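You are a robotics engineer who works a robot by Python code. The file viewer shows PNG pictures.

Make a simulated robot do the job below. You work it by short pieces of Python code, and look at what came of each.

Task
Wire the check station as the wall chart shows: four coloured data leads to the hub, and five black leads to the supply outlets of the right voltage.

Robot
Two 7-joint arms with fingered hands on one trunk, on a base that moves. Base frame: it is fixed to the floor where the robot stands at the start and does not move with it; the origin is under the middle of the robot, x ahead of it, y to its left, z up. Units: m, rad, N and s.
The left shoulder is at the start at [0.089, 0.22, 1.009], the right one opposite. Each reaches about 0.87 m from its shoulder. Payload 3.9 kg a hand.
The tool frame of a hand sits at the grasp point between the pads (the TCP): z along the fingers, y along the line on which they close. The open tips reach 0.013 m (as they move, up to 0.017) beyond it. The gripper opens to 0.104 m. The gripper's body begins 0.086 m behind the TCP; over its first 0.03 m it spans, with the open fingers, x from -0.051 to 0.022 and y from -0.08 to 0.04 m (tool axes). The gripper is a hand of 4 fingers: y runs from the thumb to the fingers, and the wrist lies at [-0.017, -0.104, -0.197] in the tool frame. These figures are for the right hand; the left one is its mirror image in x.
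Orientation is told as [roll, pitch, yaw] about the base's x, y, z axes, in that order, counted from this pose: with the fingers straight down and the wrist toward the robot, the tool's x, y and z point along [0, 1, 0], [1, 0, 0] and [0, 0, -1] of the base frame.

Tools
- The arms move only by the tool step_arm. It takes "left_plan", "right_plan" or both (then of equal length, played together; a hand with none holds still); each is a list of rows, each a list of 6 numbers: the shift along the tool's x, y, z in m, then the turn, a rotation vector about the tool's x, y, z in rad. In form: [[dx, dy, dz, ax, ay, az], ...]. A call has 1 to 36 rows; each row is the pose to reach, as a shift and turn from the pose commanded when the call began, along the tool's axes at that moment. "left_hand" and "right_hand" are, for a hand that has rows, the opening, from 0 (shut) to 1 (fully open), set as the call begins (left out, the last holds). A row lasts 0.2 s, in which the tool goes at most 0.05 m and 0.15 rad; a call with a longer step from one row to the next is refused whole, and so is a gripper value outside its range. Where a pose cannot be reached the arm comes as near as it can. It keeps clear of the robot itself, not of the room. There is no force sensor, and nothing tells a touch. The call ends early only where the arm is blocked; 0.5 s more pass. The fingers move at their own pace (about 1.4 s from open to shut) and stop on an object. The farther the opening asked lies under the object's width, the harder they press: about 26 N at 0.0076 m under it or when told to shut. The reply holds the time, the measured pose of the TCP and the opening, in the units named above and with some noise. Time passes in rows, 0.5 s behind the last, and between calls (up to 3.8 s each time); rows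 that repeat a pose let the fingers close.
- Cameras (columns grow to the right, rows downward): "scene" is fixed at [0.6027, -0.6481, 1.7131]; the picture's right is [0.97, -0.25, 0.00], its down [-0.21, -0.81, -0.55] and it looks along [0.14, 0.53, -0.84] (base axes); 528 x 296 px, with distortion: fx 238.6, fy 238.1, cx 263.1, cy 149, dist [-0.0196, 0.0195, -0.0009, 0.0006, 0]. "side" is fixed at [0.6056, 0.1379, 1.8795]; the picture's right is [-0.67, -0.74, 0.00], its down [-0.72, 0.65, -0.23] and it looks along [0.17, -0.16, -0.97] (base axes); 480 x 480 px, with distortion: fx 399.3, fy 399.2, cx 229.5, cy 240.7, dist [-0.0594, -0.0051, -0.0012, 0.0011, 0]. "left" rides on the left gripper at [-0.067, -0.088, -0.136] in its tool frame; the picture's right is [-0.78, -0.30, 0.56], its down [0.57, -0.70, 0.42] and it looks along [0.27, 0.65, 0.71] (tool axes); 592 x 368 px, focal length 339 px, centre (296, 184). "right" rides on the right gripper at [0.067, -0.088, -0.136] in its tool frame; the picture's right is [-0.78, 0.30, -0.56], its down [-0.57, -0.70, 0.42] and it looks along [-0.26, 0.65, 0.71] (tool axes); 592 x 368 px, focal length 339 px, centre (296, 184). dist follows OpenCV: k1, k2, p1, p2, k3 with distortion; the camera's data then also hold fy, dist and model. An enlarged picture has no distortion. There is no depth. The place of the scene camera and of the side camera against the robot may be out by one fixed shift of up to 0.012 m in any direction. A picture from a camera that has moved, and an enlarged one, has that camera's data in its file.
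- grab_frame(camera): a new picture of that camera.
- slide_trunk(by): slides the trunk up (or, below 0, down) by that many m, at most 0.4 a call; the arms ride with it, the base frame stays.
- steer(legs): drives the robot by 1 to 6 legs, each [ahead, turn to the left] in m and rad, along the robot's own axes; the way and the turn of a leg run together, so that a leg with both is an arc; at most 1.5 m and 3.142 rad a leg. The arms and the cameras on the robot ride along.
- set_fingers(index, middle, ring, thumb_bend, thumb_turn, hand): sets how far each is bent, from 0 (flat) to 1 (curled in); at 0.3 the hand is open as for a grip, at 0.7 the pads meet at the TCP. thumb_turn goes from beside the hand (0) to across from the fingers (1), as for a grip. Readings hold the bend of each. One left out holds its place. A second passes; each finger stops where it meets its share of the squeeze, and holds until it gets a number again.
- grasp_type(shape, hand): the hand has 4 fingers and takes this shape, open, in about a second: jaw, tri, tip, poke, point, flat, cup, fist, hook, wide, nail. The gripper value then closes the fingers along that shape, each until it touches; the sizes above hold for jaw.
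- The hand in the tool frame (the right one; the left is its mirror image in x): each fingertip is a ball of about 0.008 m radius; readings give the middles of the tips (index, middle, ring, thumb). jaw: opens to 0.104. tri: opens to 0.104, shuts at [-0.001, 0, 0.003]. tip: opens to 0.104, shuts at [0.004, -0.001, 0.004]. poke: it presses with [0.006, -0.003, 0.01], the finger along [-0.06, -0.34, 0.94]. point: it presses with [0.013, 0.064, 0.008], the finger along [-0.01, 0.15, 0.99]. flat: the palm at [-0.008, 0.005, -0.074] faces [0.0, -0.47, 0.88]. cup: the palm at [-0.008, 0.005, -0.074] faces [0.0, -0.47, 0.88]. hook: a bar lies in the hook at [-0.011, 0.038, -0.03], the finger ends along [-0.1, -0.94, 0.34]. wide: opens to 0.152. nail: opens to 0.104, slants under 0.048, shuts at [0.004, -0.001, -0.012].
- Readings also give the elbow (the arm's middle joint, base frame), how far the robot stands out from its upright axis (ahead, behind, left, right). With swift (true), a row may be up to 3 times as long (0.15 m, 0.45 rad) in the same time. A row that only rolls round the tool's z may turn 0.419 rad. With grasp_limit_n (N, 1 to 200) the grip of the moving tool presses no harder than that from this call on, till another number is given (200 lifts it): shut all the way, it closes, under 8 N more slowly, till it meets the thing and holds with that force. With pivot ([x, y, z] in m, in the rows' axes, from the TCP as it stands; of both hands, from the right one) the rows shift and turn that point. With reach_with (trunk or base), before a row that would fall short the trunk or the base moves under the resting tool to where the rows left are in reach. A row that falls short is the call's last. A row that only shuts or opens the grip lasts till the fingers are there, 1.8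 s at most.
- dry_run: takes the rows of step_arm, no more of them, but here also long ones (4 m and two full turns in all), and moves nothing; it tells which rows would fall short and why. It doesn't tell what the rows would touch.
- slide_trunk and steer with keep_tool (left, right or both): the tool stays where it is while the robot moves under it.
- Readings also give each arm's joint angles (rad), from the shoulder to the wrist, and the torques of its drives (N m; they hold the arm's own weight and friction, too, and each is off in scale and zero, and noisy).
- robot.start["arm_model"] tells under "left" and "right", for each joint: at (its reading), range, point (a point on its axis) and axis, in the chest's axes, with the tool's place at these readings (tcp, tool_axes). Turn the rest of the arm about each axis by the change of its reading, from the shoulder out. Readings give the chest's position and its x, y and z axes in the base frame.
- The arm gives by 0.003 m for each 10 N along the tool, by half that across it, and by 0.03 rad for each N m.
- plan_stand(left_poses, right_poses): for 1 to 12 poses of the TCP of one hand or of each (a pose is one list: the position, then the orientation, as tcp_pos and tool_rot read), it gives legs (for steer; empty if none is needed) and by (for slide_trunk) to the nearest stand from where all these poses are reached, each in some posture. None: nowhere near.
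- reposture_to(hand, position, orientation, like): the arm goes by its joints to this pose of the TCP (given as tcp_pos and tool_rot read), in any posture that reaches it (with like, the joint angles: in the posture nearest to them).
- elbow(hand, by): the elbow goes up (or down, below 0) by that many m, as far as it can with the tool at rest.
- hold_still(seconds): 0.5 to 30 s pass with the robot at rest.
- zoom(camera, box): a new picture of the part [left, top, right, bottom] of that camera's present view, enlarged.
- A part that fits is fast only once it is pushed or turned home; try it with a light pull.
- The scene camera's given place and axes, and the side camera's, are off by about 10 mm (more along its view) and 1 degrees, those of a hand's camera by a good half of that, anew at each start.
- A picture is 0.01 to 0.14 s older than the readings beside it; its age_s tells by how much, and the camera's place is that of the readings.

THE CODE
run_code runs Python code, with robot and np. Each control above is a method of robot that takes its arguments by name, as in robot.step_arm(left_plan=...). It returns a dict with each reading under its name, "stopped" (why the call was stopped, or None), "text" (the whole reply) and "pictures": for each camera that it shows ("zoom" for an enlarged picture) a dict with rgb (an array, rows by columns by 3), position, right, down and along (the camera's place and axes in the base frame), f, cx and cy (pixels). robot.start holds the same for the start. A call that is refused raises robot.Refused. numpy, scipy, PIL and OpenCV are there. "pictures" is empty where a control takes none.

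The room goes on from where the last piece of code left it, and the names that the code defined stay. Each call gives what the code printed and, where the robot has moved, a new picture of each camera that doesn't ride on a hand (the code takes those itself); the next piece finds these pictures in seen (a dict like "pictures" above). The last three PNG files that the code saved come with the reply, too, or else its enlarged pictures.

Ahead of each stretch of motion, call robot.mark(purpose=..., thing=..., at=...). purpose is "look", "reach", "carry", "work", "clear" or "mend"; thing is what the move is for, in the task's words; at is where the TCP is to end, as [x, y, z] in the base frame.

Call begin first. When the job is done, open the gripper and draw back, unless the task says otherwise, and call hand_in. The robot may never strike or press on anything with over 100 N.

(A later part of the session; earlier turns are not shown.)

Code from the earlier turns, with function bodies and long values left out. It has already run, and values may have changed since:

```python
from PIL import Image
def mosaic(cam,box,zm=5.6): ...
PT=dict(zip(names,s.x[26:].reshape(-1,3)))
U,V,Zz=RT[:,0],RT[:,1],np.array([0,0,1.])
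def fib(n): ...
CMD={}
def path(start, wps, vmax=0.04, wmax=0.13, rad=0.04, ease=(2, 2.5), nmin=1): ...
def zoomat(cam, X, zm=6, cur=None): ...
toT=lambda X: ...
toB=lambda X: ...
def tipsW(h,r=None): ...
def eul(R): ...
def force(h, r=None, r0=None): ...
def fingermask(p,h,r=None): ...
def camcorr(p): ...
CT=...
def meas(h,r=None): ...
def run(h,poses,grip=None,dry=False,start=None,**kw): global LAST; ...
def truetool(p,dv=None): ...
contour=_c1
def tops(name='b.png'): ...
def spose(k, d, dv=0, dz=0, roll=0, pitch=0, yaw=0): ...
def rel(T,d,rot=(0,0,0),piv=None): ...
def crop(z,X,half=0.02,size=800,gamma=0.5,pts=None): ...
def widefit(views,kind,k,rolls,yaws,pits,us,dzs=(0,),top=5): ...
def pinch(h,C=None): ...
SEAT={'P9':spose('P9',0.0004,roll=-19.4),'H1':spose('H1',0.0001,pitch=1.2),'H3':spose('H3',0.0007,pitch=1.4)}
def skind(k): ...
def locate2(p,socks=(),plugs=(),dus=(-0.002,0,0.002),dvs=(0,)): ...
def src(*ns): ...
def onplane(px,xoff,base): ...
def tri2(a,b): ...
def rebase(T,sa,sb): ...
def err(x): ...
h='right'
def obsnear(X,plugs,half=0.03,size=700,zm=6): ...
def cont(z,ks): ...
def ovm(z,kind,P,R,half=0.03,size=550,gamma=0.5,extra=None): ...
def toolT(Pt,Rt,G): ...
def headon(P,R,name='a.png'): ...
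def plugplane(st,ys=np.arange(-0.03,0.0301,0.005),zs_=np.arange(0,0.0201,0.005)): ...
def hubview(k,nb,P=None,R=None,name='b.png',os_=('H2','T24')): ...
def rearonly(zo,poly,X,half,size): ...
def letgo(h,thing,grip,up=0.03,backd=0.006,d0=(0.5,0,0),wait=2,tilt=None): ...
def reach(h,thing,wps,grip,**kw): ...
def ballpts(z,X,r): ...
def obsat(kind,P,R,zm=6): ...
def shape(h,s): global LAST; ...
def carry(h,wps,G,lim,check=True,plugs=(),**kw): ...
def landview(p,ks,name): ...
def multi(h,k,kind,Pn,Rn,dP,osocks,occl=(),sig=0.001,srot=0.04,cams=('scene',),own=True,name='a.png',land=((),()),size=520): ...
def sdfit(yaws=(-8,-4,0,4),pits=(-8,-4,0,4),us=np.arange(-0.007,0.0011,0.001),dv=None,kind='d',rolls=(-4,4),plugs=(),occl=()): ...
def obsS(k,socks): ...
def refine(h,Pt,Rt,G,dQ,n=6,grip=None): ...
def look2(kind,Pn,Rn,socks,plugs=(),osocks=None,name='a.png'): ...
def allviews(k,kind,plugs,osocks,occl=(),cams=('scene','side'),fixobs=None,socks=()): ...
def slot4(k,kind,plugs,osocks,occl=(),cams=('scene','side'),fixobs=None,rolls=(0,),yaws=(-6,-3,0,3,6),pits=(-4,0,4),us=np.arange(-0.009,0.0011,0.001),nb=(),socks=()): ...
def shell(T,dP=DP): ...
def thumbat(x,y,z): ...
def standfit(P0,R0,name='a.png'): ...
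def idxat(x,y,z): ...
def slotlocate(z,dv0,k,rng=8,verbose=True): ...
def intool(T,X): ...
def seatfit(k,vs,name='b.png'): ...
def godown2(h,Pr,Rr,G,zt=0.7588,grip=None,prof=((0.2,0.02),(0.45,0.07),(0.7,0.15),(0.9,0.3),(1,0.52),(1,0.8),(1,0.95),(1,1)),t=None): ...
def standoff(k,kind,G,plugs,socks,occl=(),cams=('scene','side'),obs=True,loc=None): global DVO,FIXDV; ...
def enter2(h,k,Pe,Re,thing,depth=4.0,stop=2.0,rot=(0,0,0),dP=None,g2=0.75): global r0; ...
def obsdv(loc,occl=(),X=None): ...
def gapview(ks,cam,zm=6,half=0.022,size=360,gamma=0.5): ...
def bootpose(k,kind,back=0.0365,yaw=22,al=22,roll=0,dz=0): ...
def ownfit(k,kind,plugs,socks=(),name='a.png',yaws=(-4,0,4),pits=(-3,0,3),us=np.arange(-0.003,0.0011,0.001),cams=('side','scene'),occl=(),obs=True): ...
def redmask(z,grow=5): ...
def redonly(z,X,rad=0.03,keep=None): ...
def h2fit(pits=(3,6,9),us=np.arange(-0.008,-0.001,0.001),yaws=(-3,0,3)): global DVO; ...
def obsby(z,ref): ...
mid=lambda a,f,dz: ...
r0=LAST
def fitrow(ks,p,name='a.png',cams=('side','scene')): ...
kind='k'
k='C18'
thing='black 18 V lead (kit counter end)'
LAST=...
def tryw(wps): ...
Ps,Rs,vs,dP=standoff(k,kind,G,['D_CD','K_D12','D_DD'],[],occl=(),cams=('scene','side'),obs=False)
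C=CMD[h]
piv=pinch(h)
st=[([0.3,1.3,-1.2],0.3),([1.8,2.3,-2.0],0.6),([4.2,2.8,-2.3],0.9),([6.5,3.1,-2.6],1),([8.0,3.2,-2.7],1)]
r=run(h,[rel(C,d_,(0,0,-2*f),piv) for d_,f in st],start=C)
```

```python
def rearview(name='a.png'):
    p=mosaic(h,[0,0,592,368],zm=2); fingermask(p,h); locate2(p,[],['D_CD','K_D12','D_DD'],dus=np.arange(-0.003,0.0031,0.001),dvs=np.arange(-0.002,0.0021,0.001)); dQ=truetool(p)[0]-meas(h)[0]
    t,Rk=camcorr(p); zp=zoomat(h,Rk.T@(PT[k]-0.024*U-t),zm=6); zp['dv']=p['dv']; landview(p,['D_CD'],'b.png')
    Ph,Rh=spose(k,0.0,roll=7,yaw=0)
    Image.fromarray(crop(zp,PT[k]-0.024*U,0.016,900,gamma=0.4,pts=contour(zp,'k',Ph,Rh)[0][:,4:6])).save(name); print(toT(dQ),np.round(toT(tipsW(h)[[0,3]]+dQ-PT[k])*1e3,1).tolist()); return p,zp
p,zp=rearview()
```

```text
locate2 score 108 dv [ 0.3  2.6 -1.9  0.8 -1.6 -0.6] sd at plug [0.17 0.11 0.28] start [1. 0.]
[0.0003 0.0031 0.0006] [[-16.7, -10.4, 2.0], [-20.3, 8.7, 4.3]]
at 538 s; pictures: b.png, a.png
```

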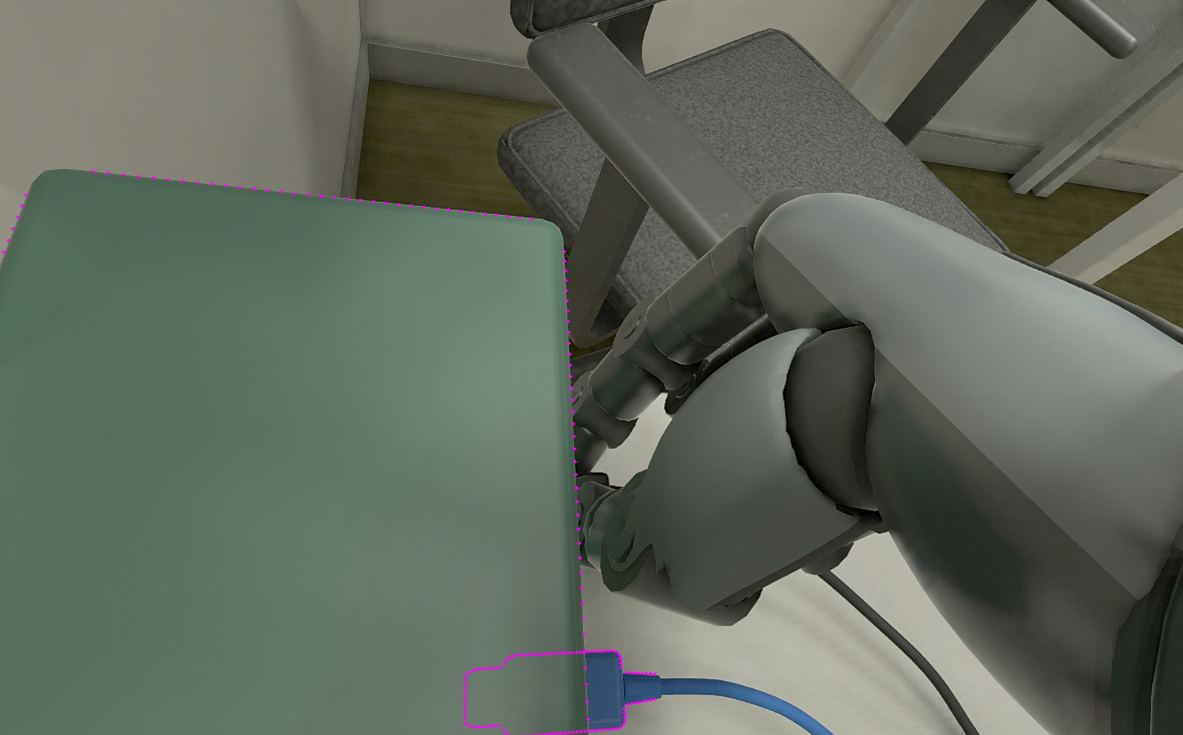

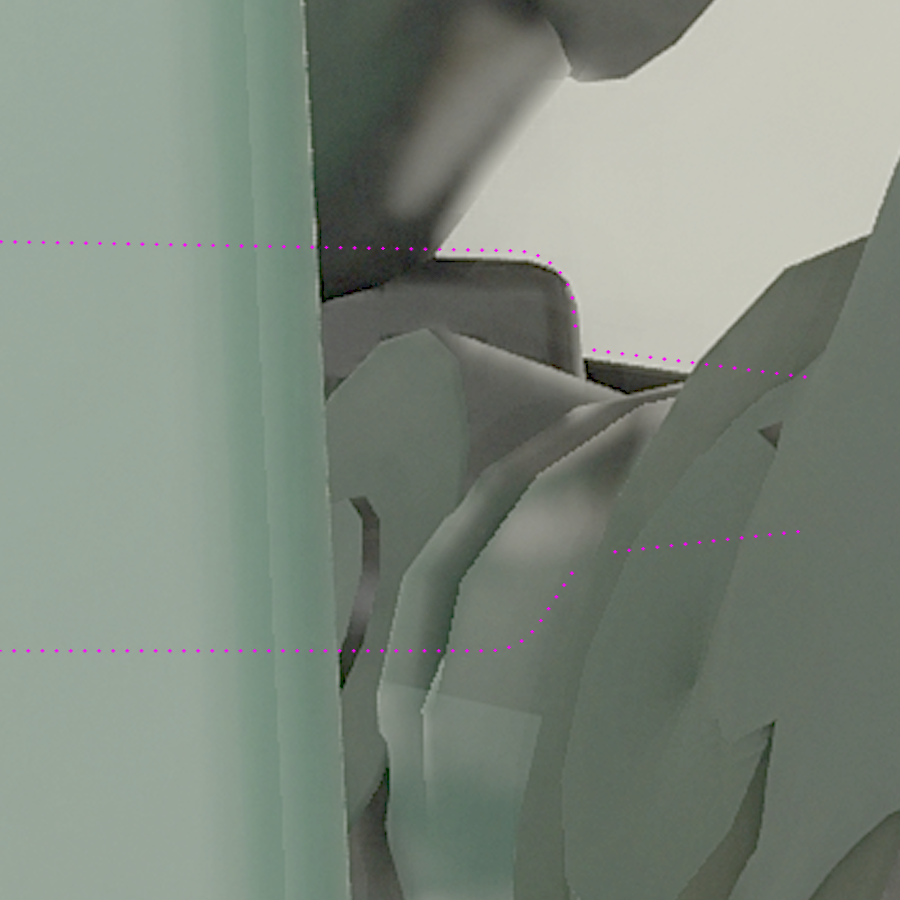

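```python
robot.mark(purpose='work',thing=thing,at=[float(x) for x in rel(CMD[h],[-10.5,-3.3,0.8])[0]])
r=pull2(h,back=10.5,dv=-3.3,dz=0.8,yaw=3)
p,zp=rearview()
```

```text
[right] rows 3 stopped None t 538.6 err(uvz) mm [ 1.9  0.  -0.6] rot mrad [ 2. -1.  2.] w 0.0072 q [-0.11  0.8   0.53  1.04  0.22 -1.32  2.  ]
 F [-3.4  3.5 -0. ] [[ 0.8844 -0.708   0.7922]
 [ 0.884  -0.6884  0.7943]]
 locate2 score 130 dv [-0.1  2.6 -1.7  1.1 -2.1 -1.5] sd at plug [0.19 0.11 0.33] start [1. 0.]
[0.0005 0.0029 0.0003] [[-20.3, -10.2, 2.6], [-20.7, 9.4, 4.6]]
at 539 s; pictures: scene, side, b.png, a.png
```

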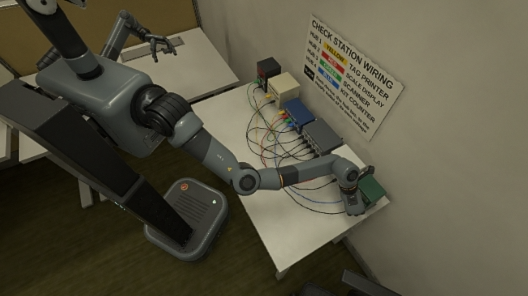

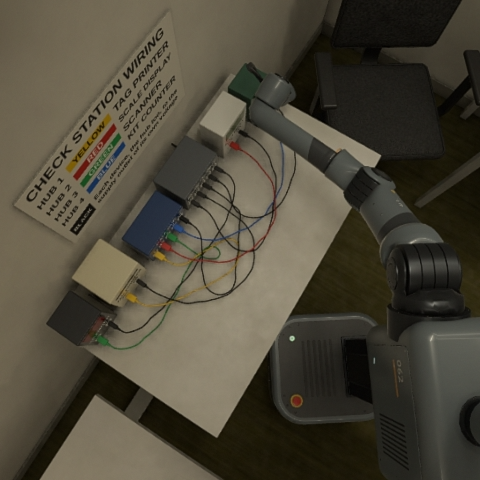

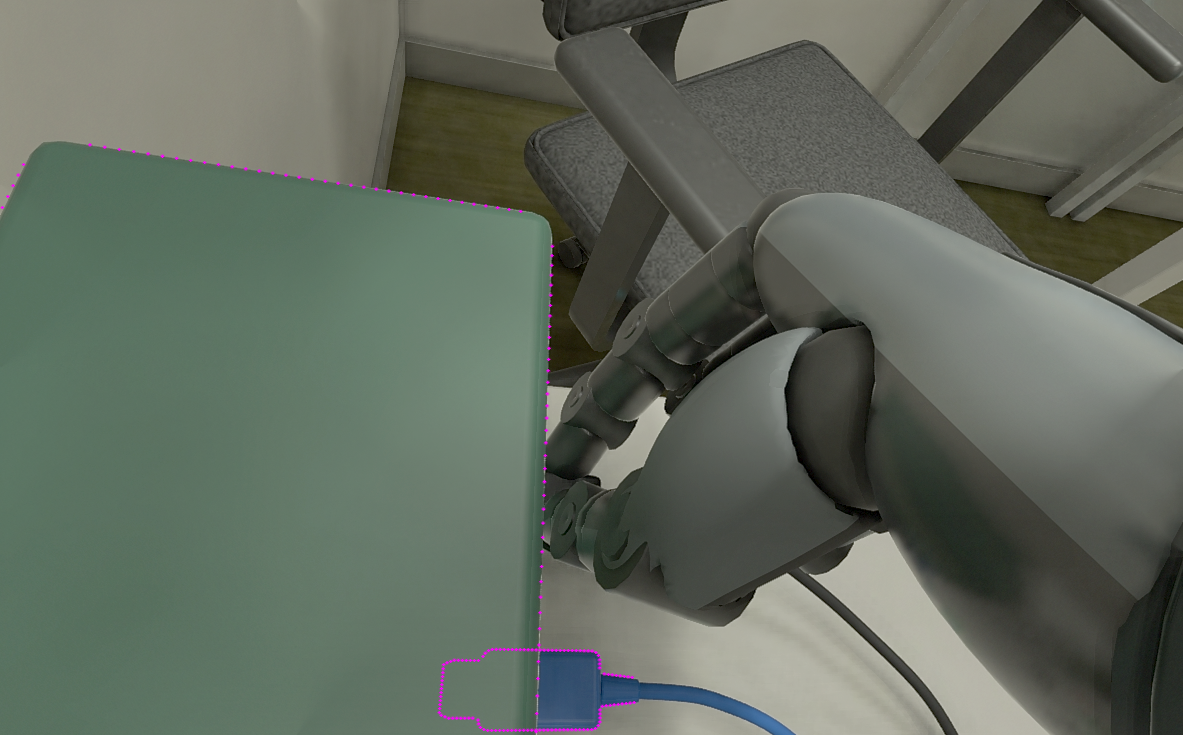

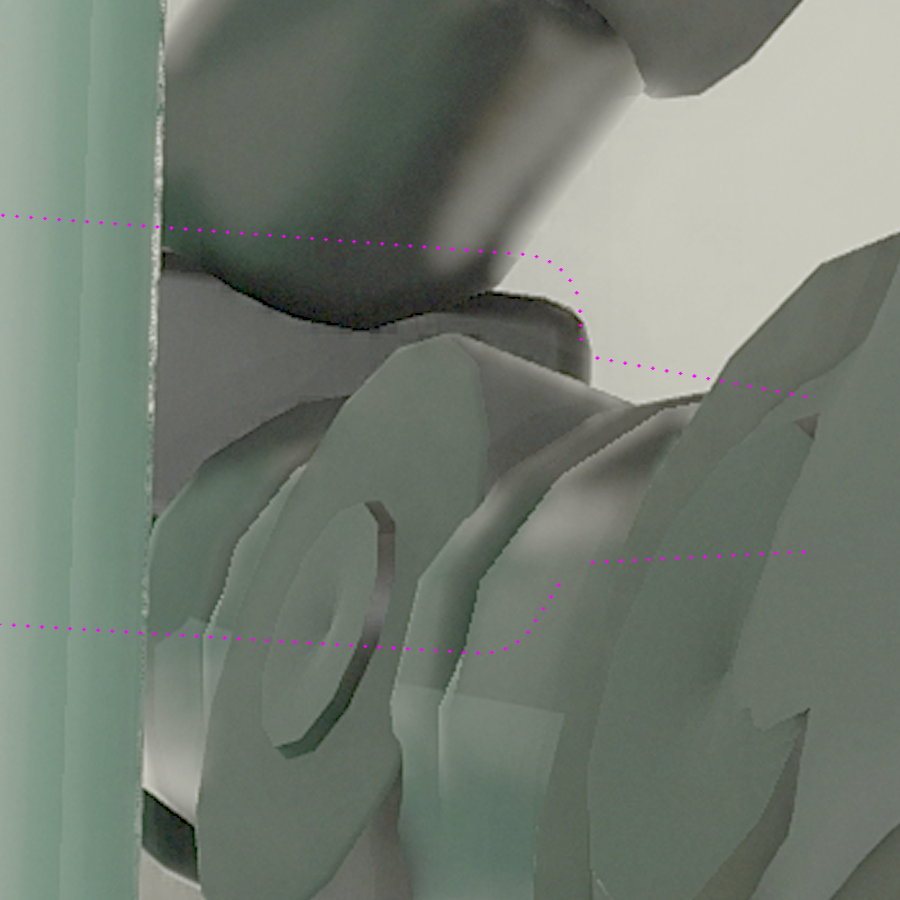

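```python
C=CMD[h]
r=run(h,[rel(C,[2.8,-1.0,0.2]),rel(C,[4.6,-1.4,0.2])],start=C); print(force(h,r,r0))
C=CMD[h]; n=-C[1][:,2]
camu=toT(C[0]+C[1]@CT[h][0])[0]; print(camu)
A=rel(C,[-1.5,0,0.3]); B=(A[0]+n*0.007,C[1]); B1=(A[0]+n*0.02-U*0.002,C[1]); B2=(A[0]+n*0.036-U*0.004,C[1])
print(toT(B2[0]+B2[1]@CT[h][0]))
robot.mark(purpose='clear',thing=thing,at=[float(x) for x in B2[0]])
r=run(h,[A,A,B,B1,B2],grip=0.18,start=C)
p=mosaic(h,[0,0,592,368],zm=2); fingermask(p,h); locate2(p,[],['D_CD','K_D12','D_DD'],dus=np.arange(-0.003,0.0031,0.001),dvs=np.arange(-0.002,0.0021,0.001)); dQ=truetool(p)[0]-meas(h)[0]
SEAT[k]=spose(k,0.0,roll=7); FR=fitrow(['C18','CD'],p); landview(p,['D_CD'],'b.png')
```

```text
[right] rows 2 stopped None t 539.5 err(uvz) mm [-1.9  0.8  1.3] rot mrad [2. 2. 0.] w 0.0073 q [-0.09  0.81  0.52  1.01  0.23 -1.31  1.99]
[4.5 0.9 0.1]
0.9254548044696703
[ 0.9075 -0.6543  0.9946]
[right] rows 5 stopped None t 541.0 err(uvz) mm [-0.5  1.8 -0.4] rot mrad [ 2.  0. -1.] w 0.0189 q [-0.19  0.79  0.61  1.2   0.24 -1.42  1.97]
 locate2 score 129 dv [-0.1  1.9 -0.4  0.1  1.  -1.8] sd at plug [0.18 0.22 0.6 ] start [ 0. -1.]
C18:  cand [-0.8 -0.3 -0.5] [ 7.6 -2.9 -0.5] 155 0.9 score 3.25
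CD:  cand [-0.4 -0.4 -0.8] [ 0.8 -7.3 -0.5] 174 0.96 score 3.68
at 541 s; pictures: scene, side, a.png, b.png
```

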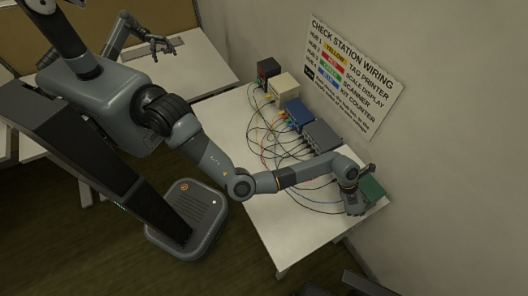

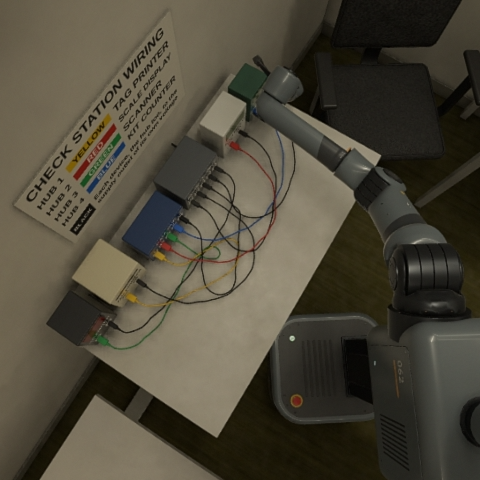

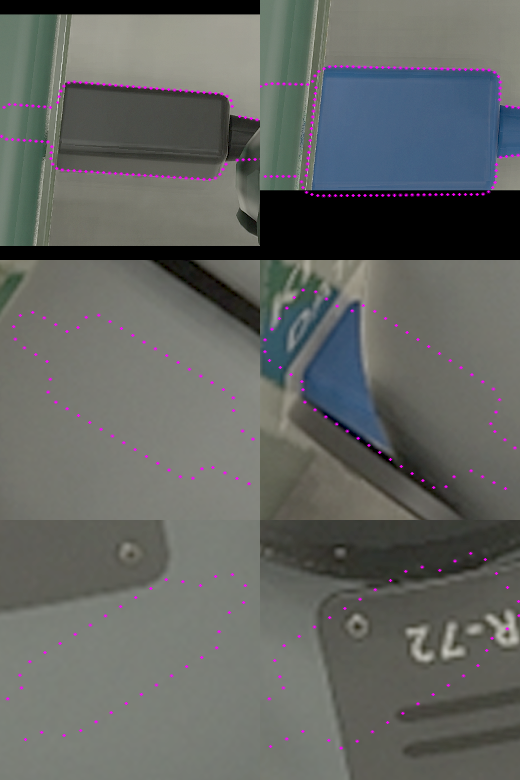

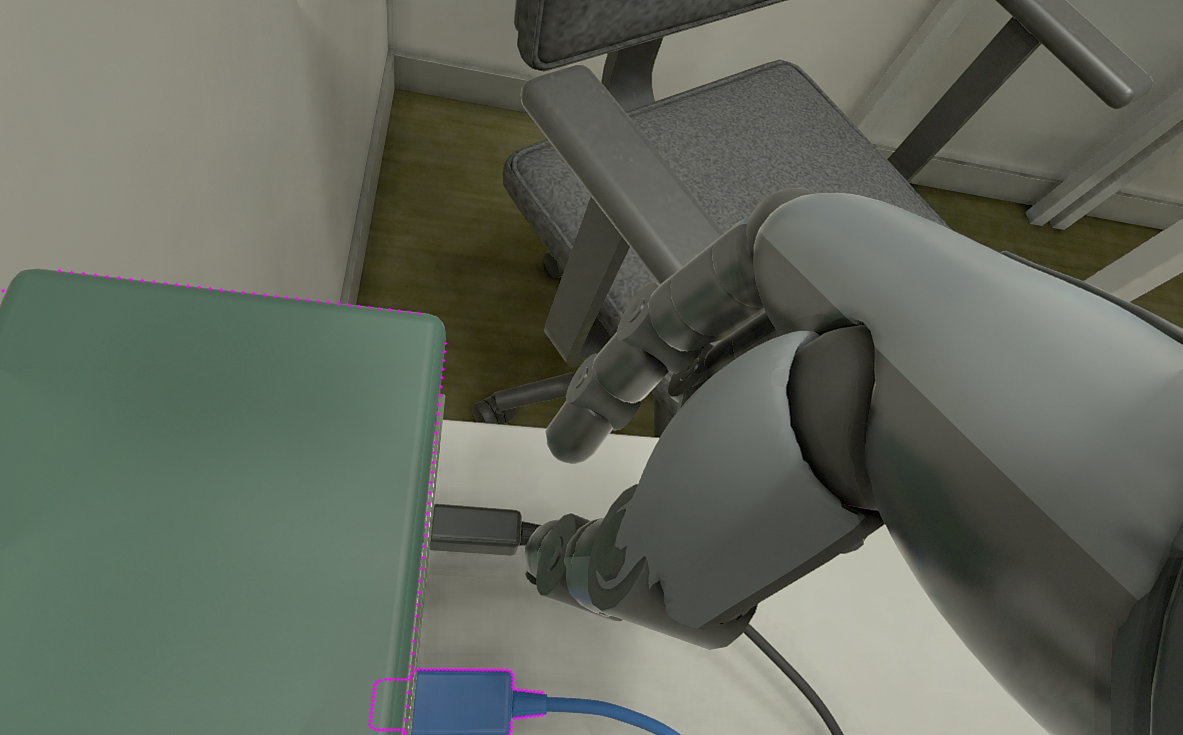

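```python
def fixedfit(ks,name='a.png'):
    ims=[]; out={}
    for k_ in ks:
        X=PT[k_]-0.014*U; vs=[zoomat(c,X) for c in ('side','scene')]
        for z in vs: handmask(z,h,dQ,0.003)
        ro=eul(SEAT[k_][1])[0]; print(k_,end=':')
        out[k_]=widefit(vs,skind(k_),k_,(ro,),(-2,0,2),(-5,-2,1),np.arange(-0.002,0.0005,0.0005),top=1)
        ims.append(np.vstack([crop(z,PT[k_]-0.008*U,0.018,250,gamma=0.55) for z in vs]))
    Image.fromarray(np.hstack(ims)).save(name); return out
F1=fixedfit(['SD','S9','TD','T24','H1','H2','H3'],'a.png'); F2=fixedfit(['H4','H5','P12','P24','P5','P18','P9'],'b.png')
```

```text
SD:  cand [ 0.1  0.2 -0.1] [ 1.2 -2.2  0.6] 144 0.97 score 6.73
S9:  cand [0.1 0.1 0.2] [6.8 1.9 0.4] 126 0.98 score 7.97
TD:  cand [ 0.6 -0.1 -0. ] [ 0.6 -0.2 -0.1] 109 1.0 score 7.45
T24:  cand [-0.1  0.4 -0.1] [-1.2  0.4 -2.7] 123 0.98 score 8.19
H1:  cand [ 0.6  0.1 -0.3] [-5.  -3.8 -0.5] 99 0.96 score 7.02
H2:  cand [ 0.2  0.2 -0.3] [-1.5 -2.7  0.2] 130 0.98 score 7.48
H3:  cand [ 0.2  0.1 -0.1] [-1.7  0.8 -0.2] 121 0.95 score 6.57
H4:  cand [ 0.1  0.1 -0.2] [-4.1 -1.5  0.9] 131 0.95 score 7.07
H5:  cand [0.1 0.1 0.1] [17.3  0.9 -2.1] 129 0.98 score 6.77
P12:  cand [ 0.  -0.  -0.4] [ 3.7 -2.4  0.1] 142 0.96 score 7.95
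P24:  cand [ 0.  -0.2 -0.2] [-18.1  -0.8   2.5] 141 0.99 score 7.87
P5:  cand [-0.3  0.1 -0. ] [-28.7   0.5  -0.2] 127 0.97 score 7.87
P18:  cand [ 0.1  0.1 -0.1] [-29.6  -0.8  -0.4] 129 0.98 score 8.00
P9:  cand [-0.1 -0.2 -0.3] [-19.5  -0.6   1.7] 98 0.98 score 5.82
at 541 s; pictures: a.png, b.png
```

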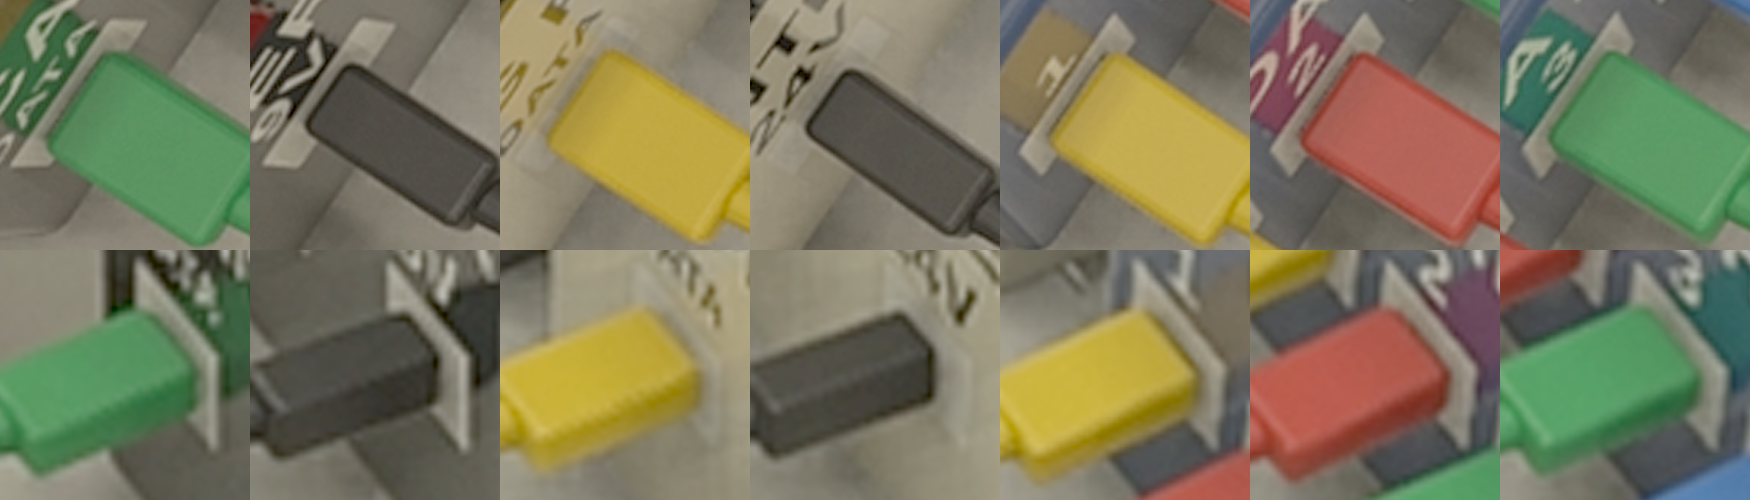

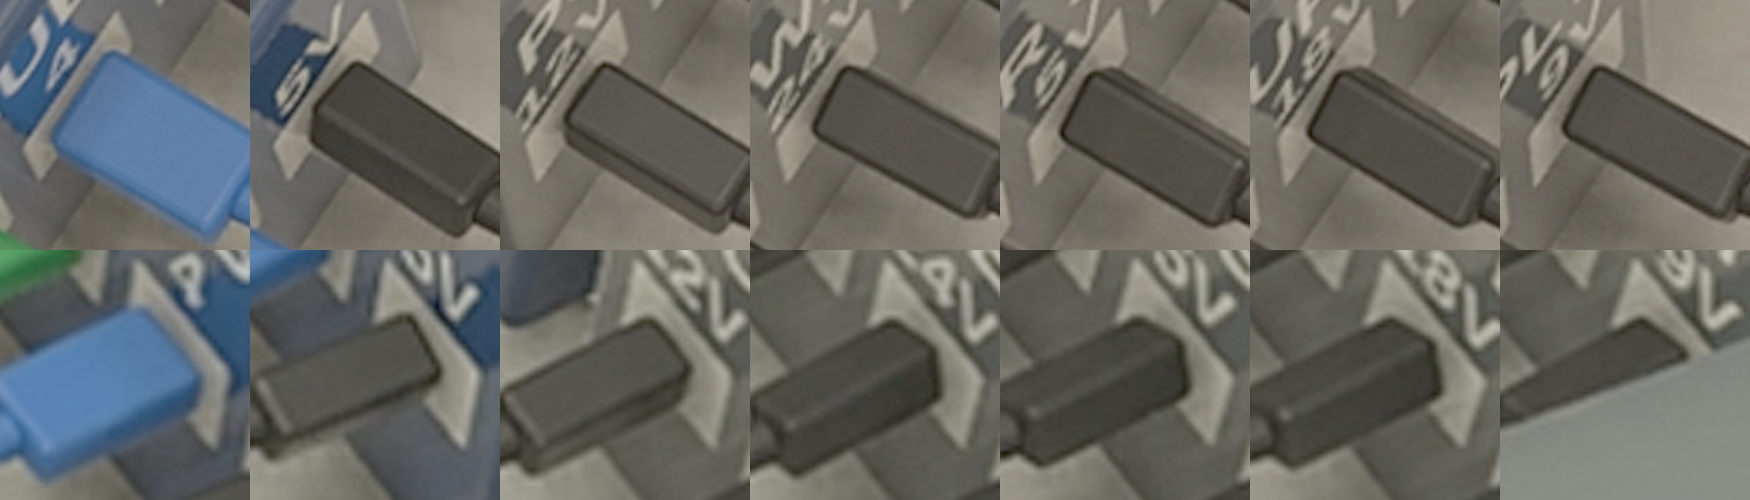

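```python
C=CMD[h]; Tf=(toB([0.645,-0.575,0.905]),C[1]); via=(toB([0.80,-0.68,0.875]),C[1])
ps=path(C,[via,Tf],vmax=0.042,rad=0.08); d=run(h,ps,dry=True,start=C); print(d['text'][:80])
if d['text'].startswith('every row'):
    robot.mark(purpose='clear',thing=thing,at=[float(x) for x in Tf[0]])
    r=run(h,ps,grip=1.0,start=C,grasp_limit_n=200)
    F3=fixedfit(['P18','P9','DD','D12','CD','C18'],'a.png'); tops()
```

```text
every row is in reach
right fingertips at the last pose, as now bent (base frame
[right] rows 9 stopped None t 543.2 err(uvz) mm [ 0.5 -0.2  1.1] rot mrad [ 1.  0. -1.] w 0.0991 q [-0.73  0.22  0.69  2.36  0.12 -1.81  2.05]
P18:  cand [ 0.2  0.  -0.2] [-29.7  -0.7  -0.5] 132 0.98 score 7.85
P9:  cand [-0.1 -0.1 -0.1] [-19.2  -0.7   1.6] 123 0.99 score 7.74
DD:  cand [ 0.2 -0.1 -0.1] [ 1.1 -0.2 -1. ] 151 0.98 score 7.63
D12:  cand [-0.4  0.1  0.1] [-10.4   1.5  -0.5] 140 0.98 score 8.55
CD:  cand [ 0.3 -0.1  0.1] [ 2.6 -0.8 -0.6] 146 0.99 score 7.26
C18:  cand [0.  0.1 0.2] [ 6.4  1.4 -1.6] 126 0.97 score 7.75
at 543 s; pictures: scene, side, a.png, b.png
```

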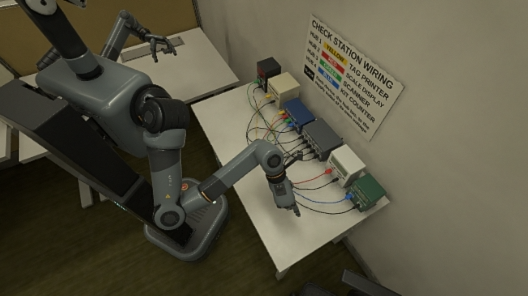

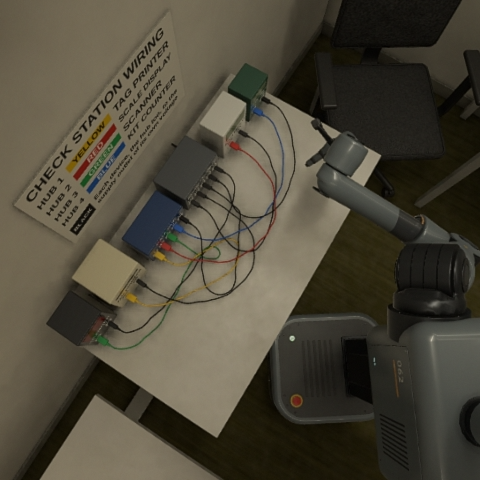

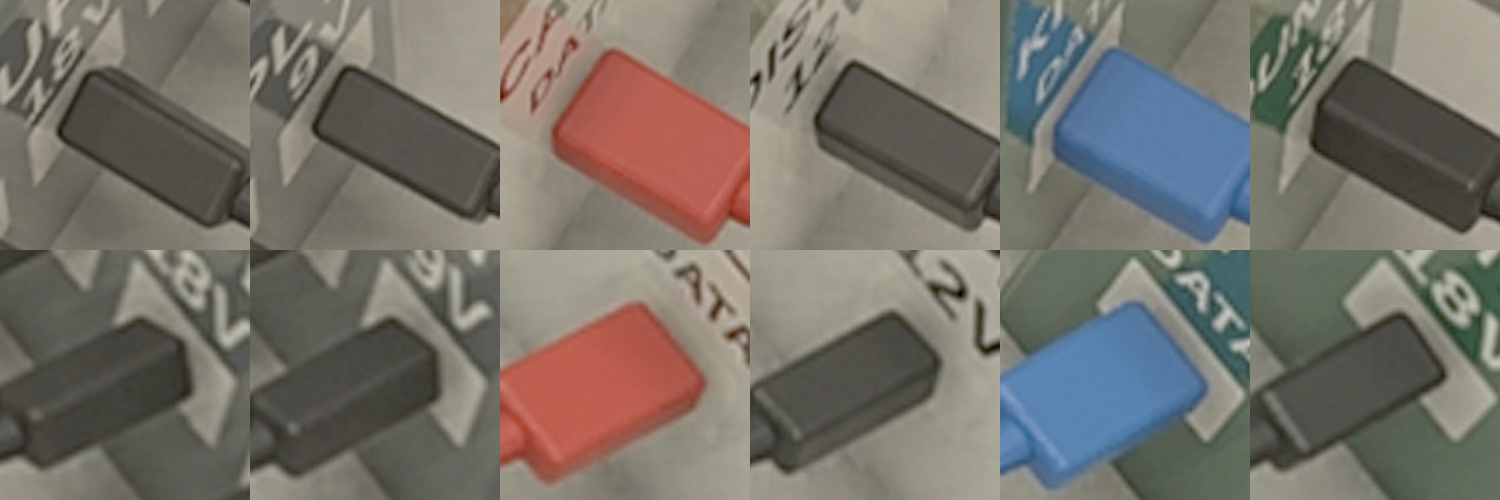

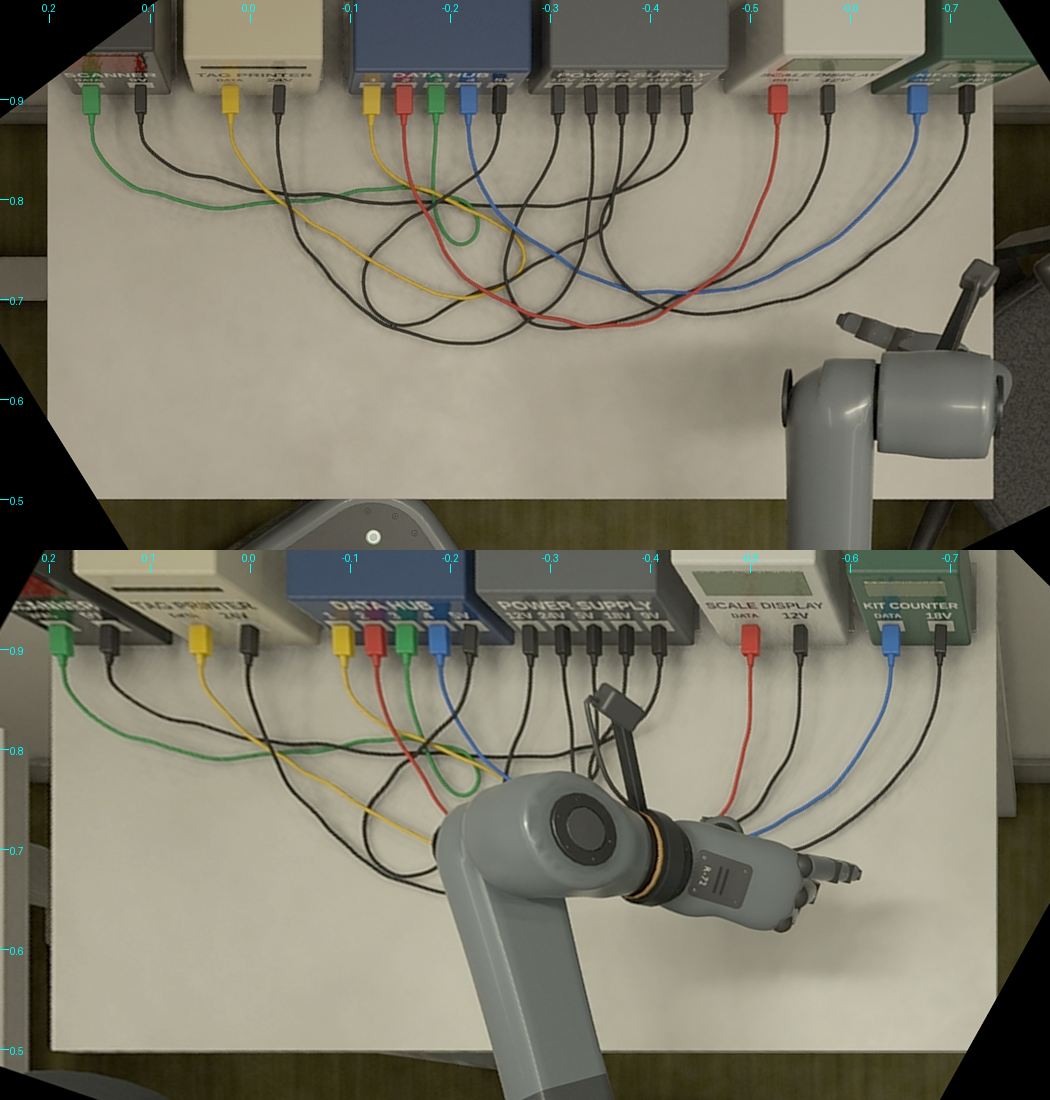

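```python
a=crop(zoomat('side',toB([0.785,-0.345,0.758]),zm=6),toB([0.785,-0.345,0.758]),0.1,700,gamma=0.55)
b=crop(zoomat('side',toB([0.72,-0.18,0.755]),zm=4),toB([0.72,-0.18,0.755]),0.14,700,gamma=0.55)
Image.fromarray(np.hstack([a,b])).save('a.png')
pc=mosaic('scene',[295,5,415,150],zm=4); Image.fromarray(pc['rgb']).save('b.png')
pr_=mosaic('right',[0,0,592,368],zm=2); Image.fromarray((255*(pr_['rgb']/255.)**0.6).astype(np.uint8)).save('c.png')
```

```text
at 543 s; pictures: a.png, b.png, c.png
```

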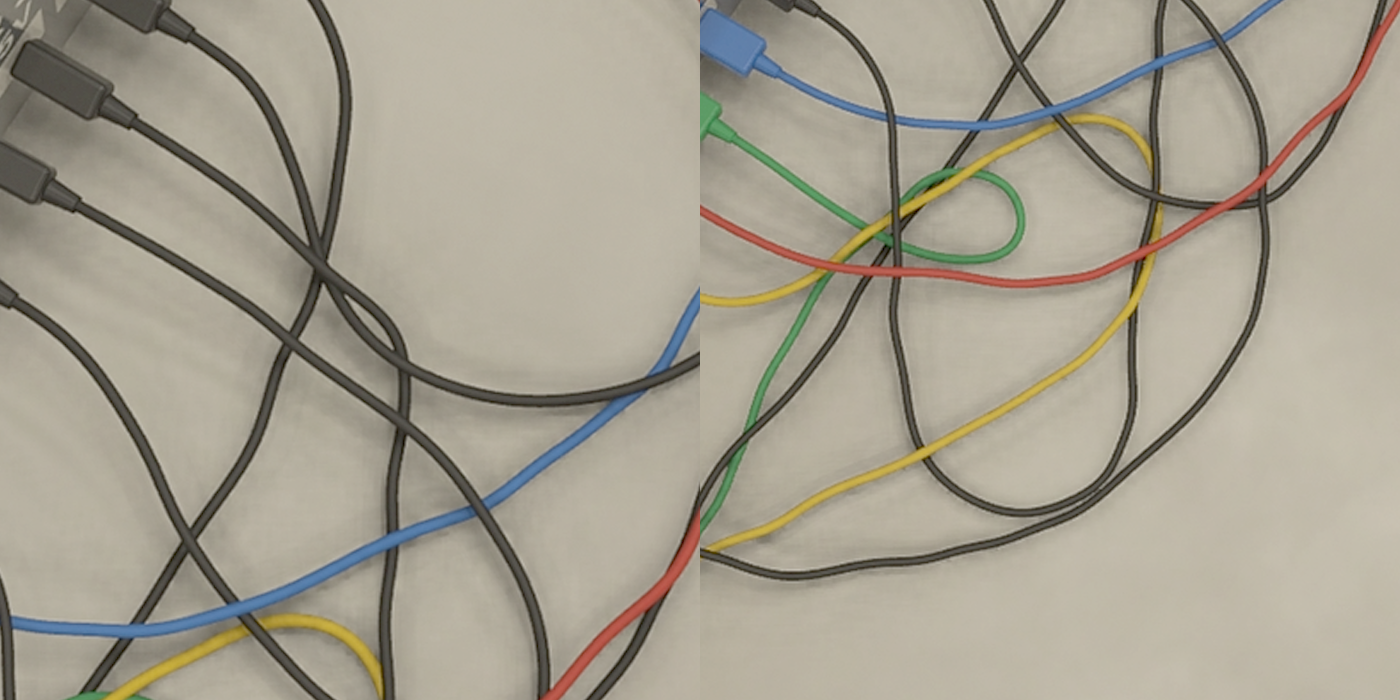

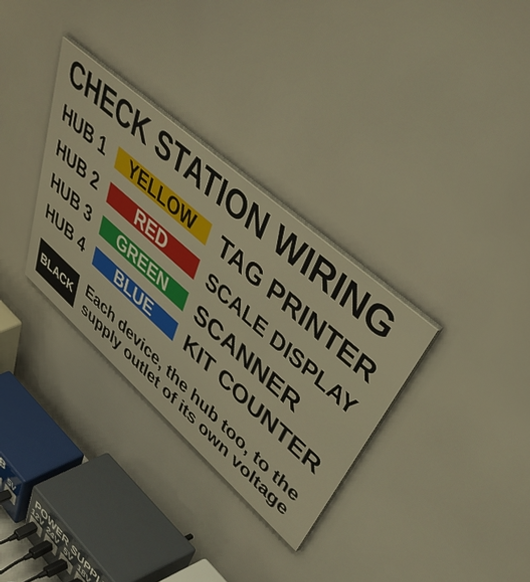

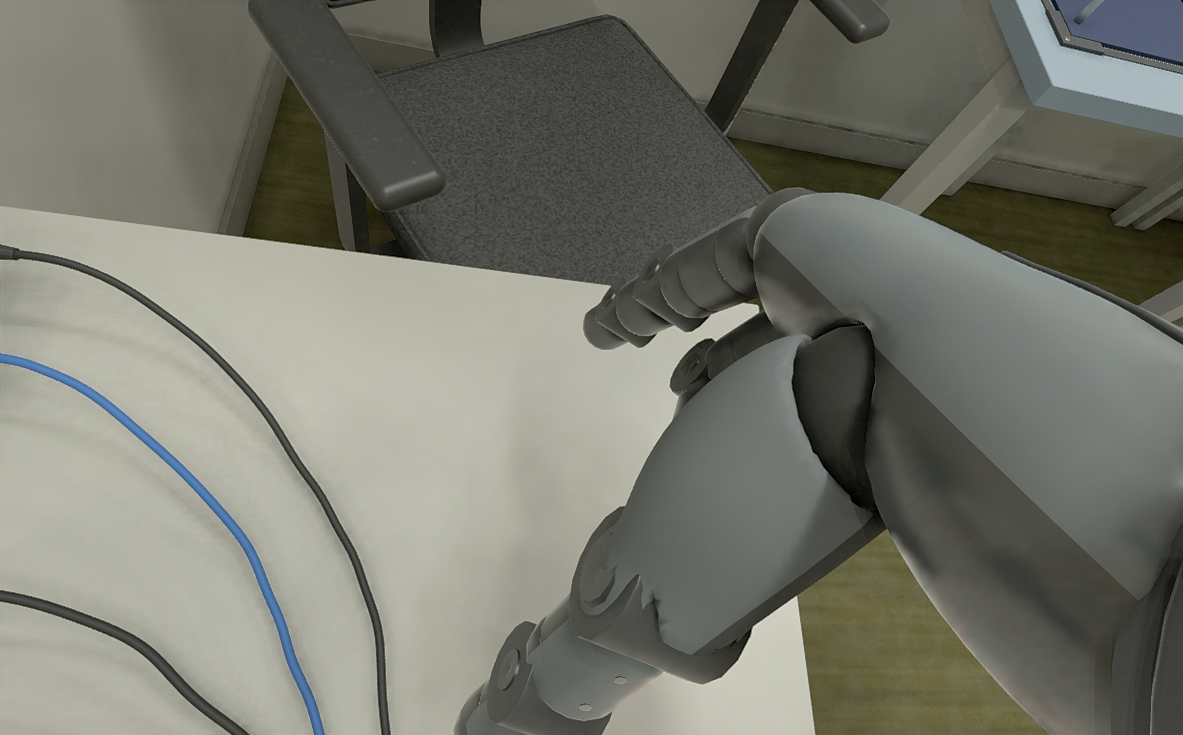

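Request:
hand_in()

```text
Handed in.
```

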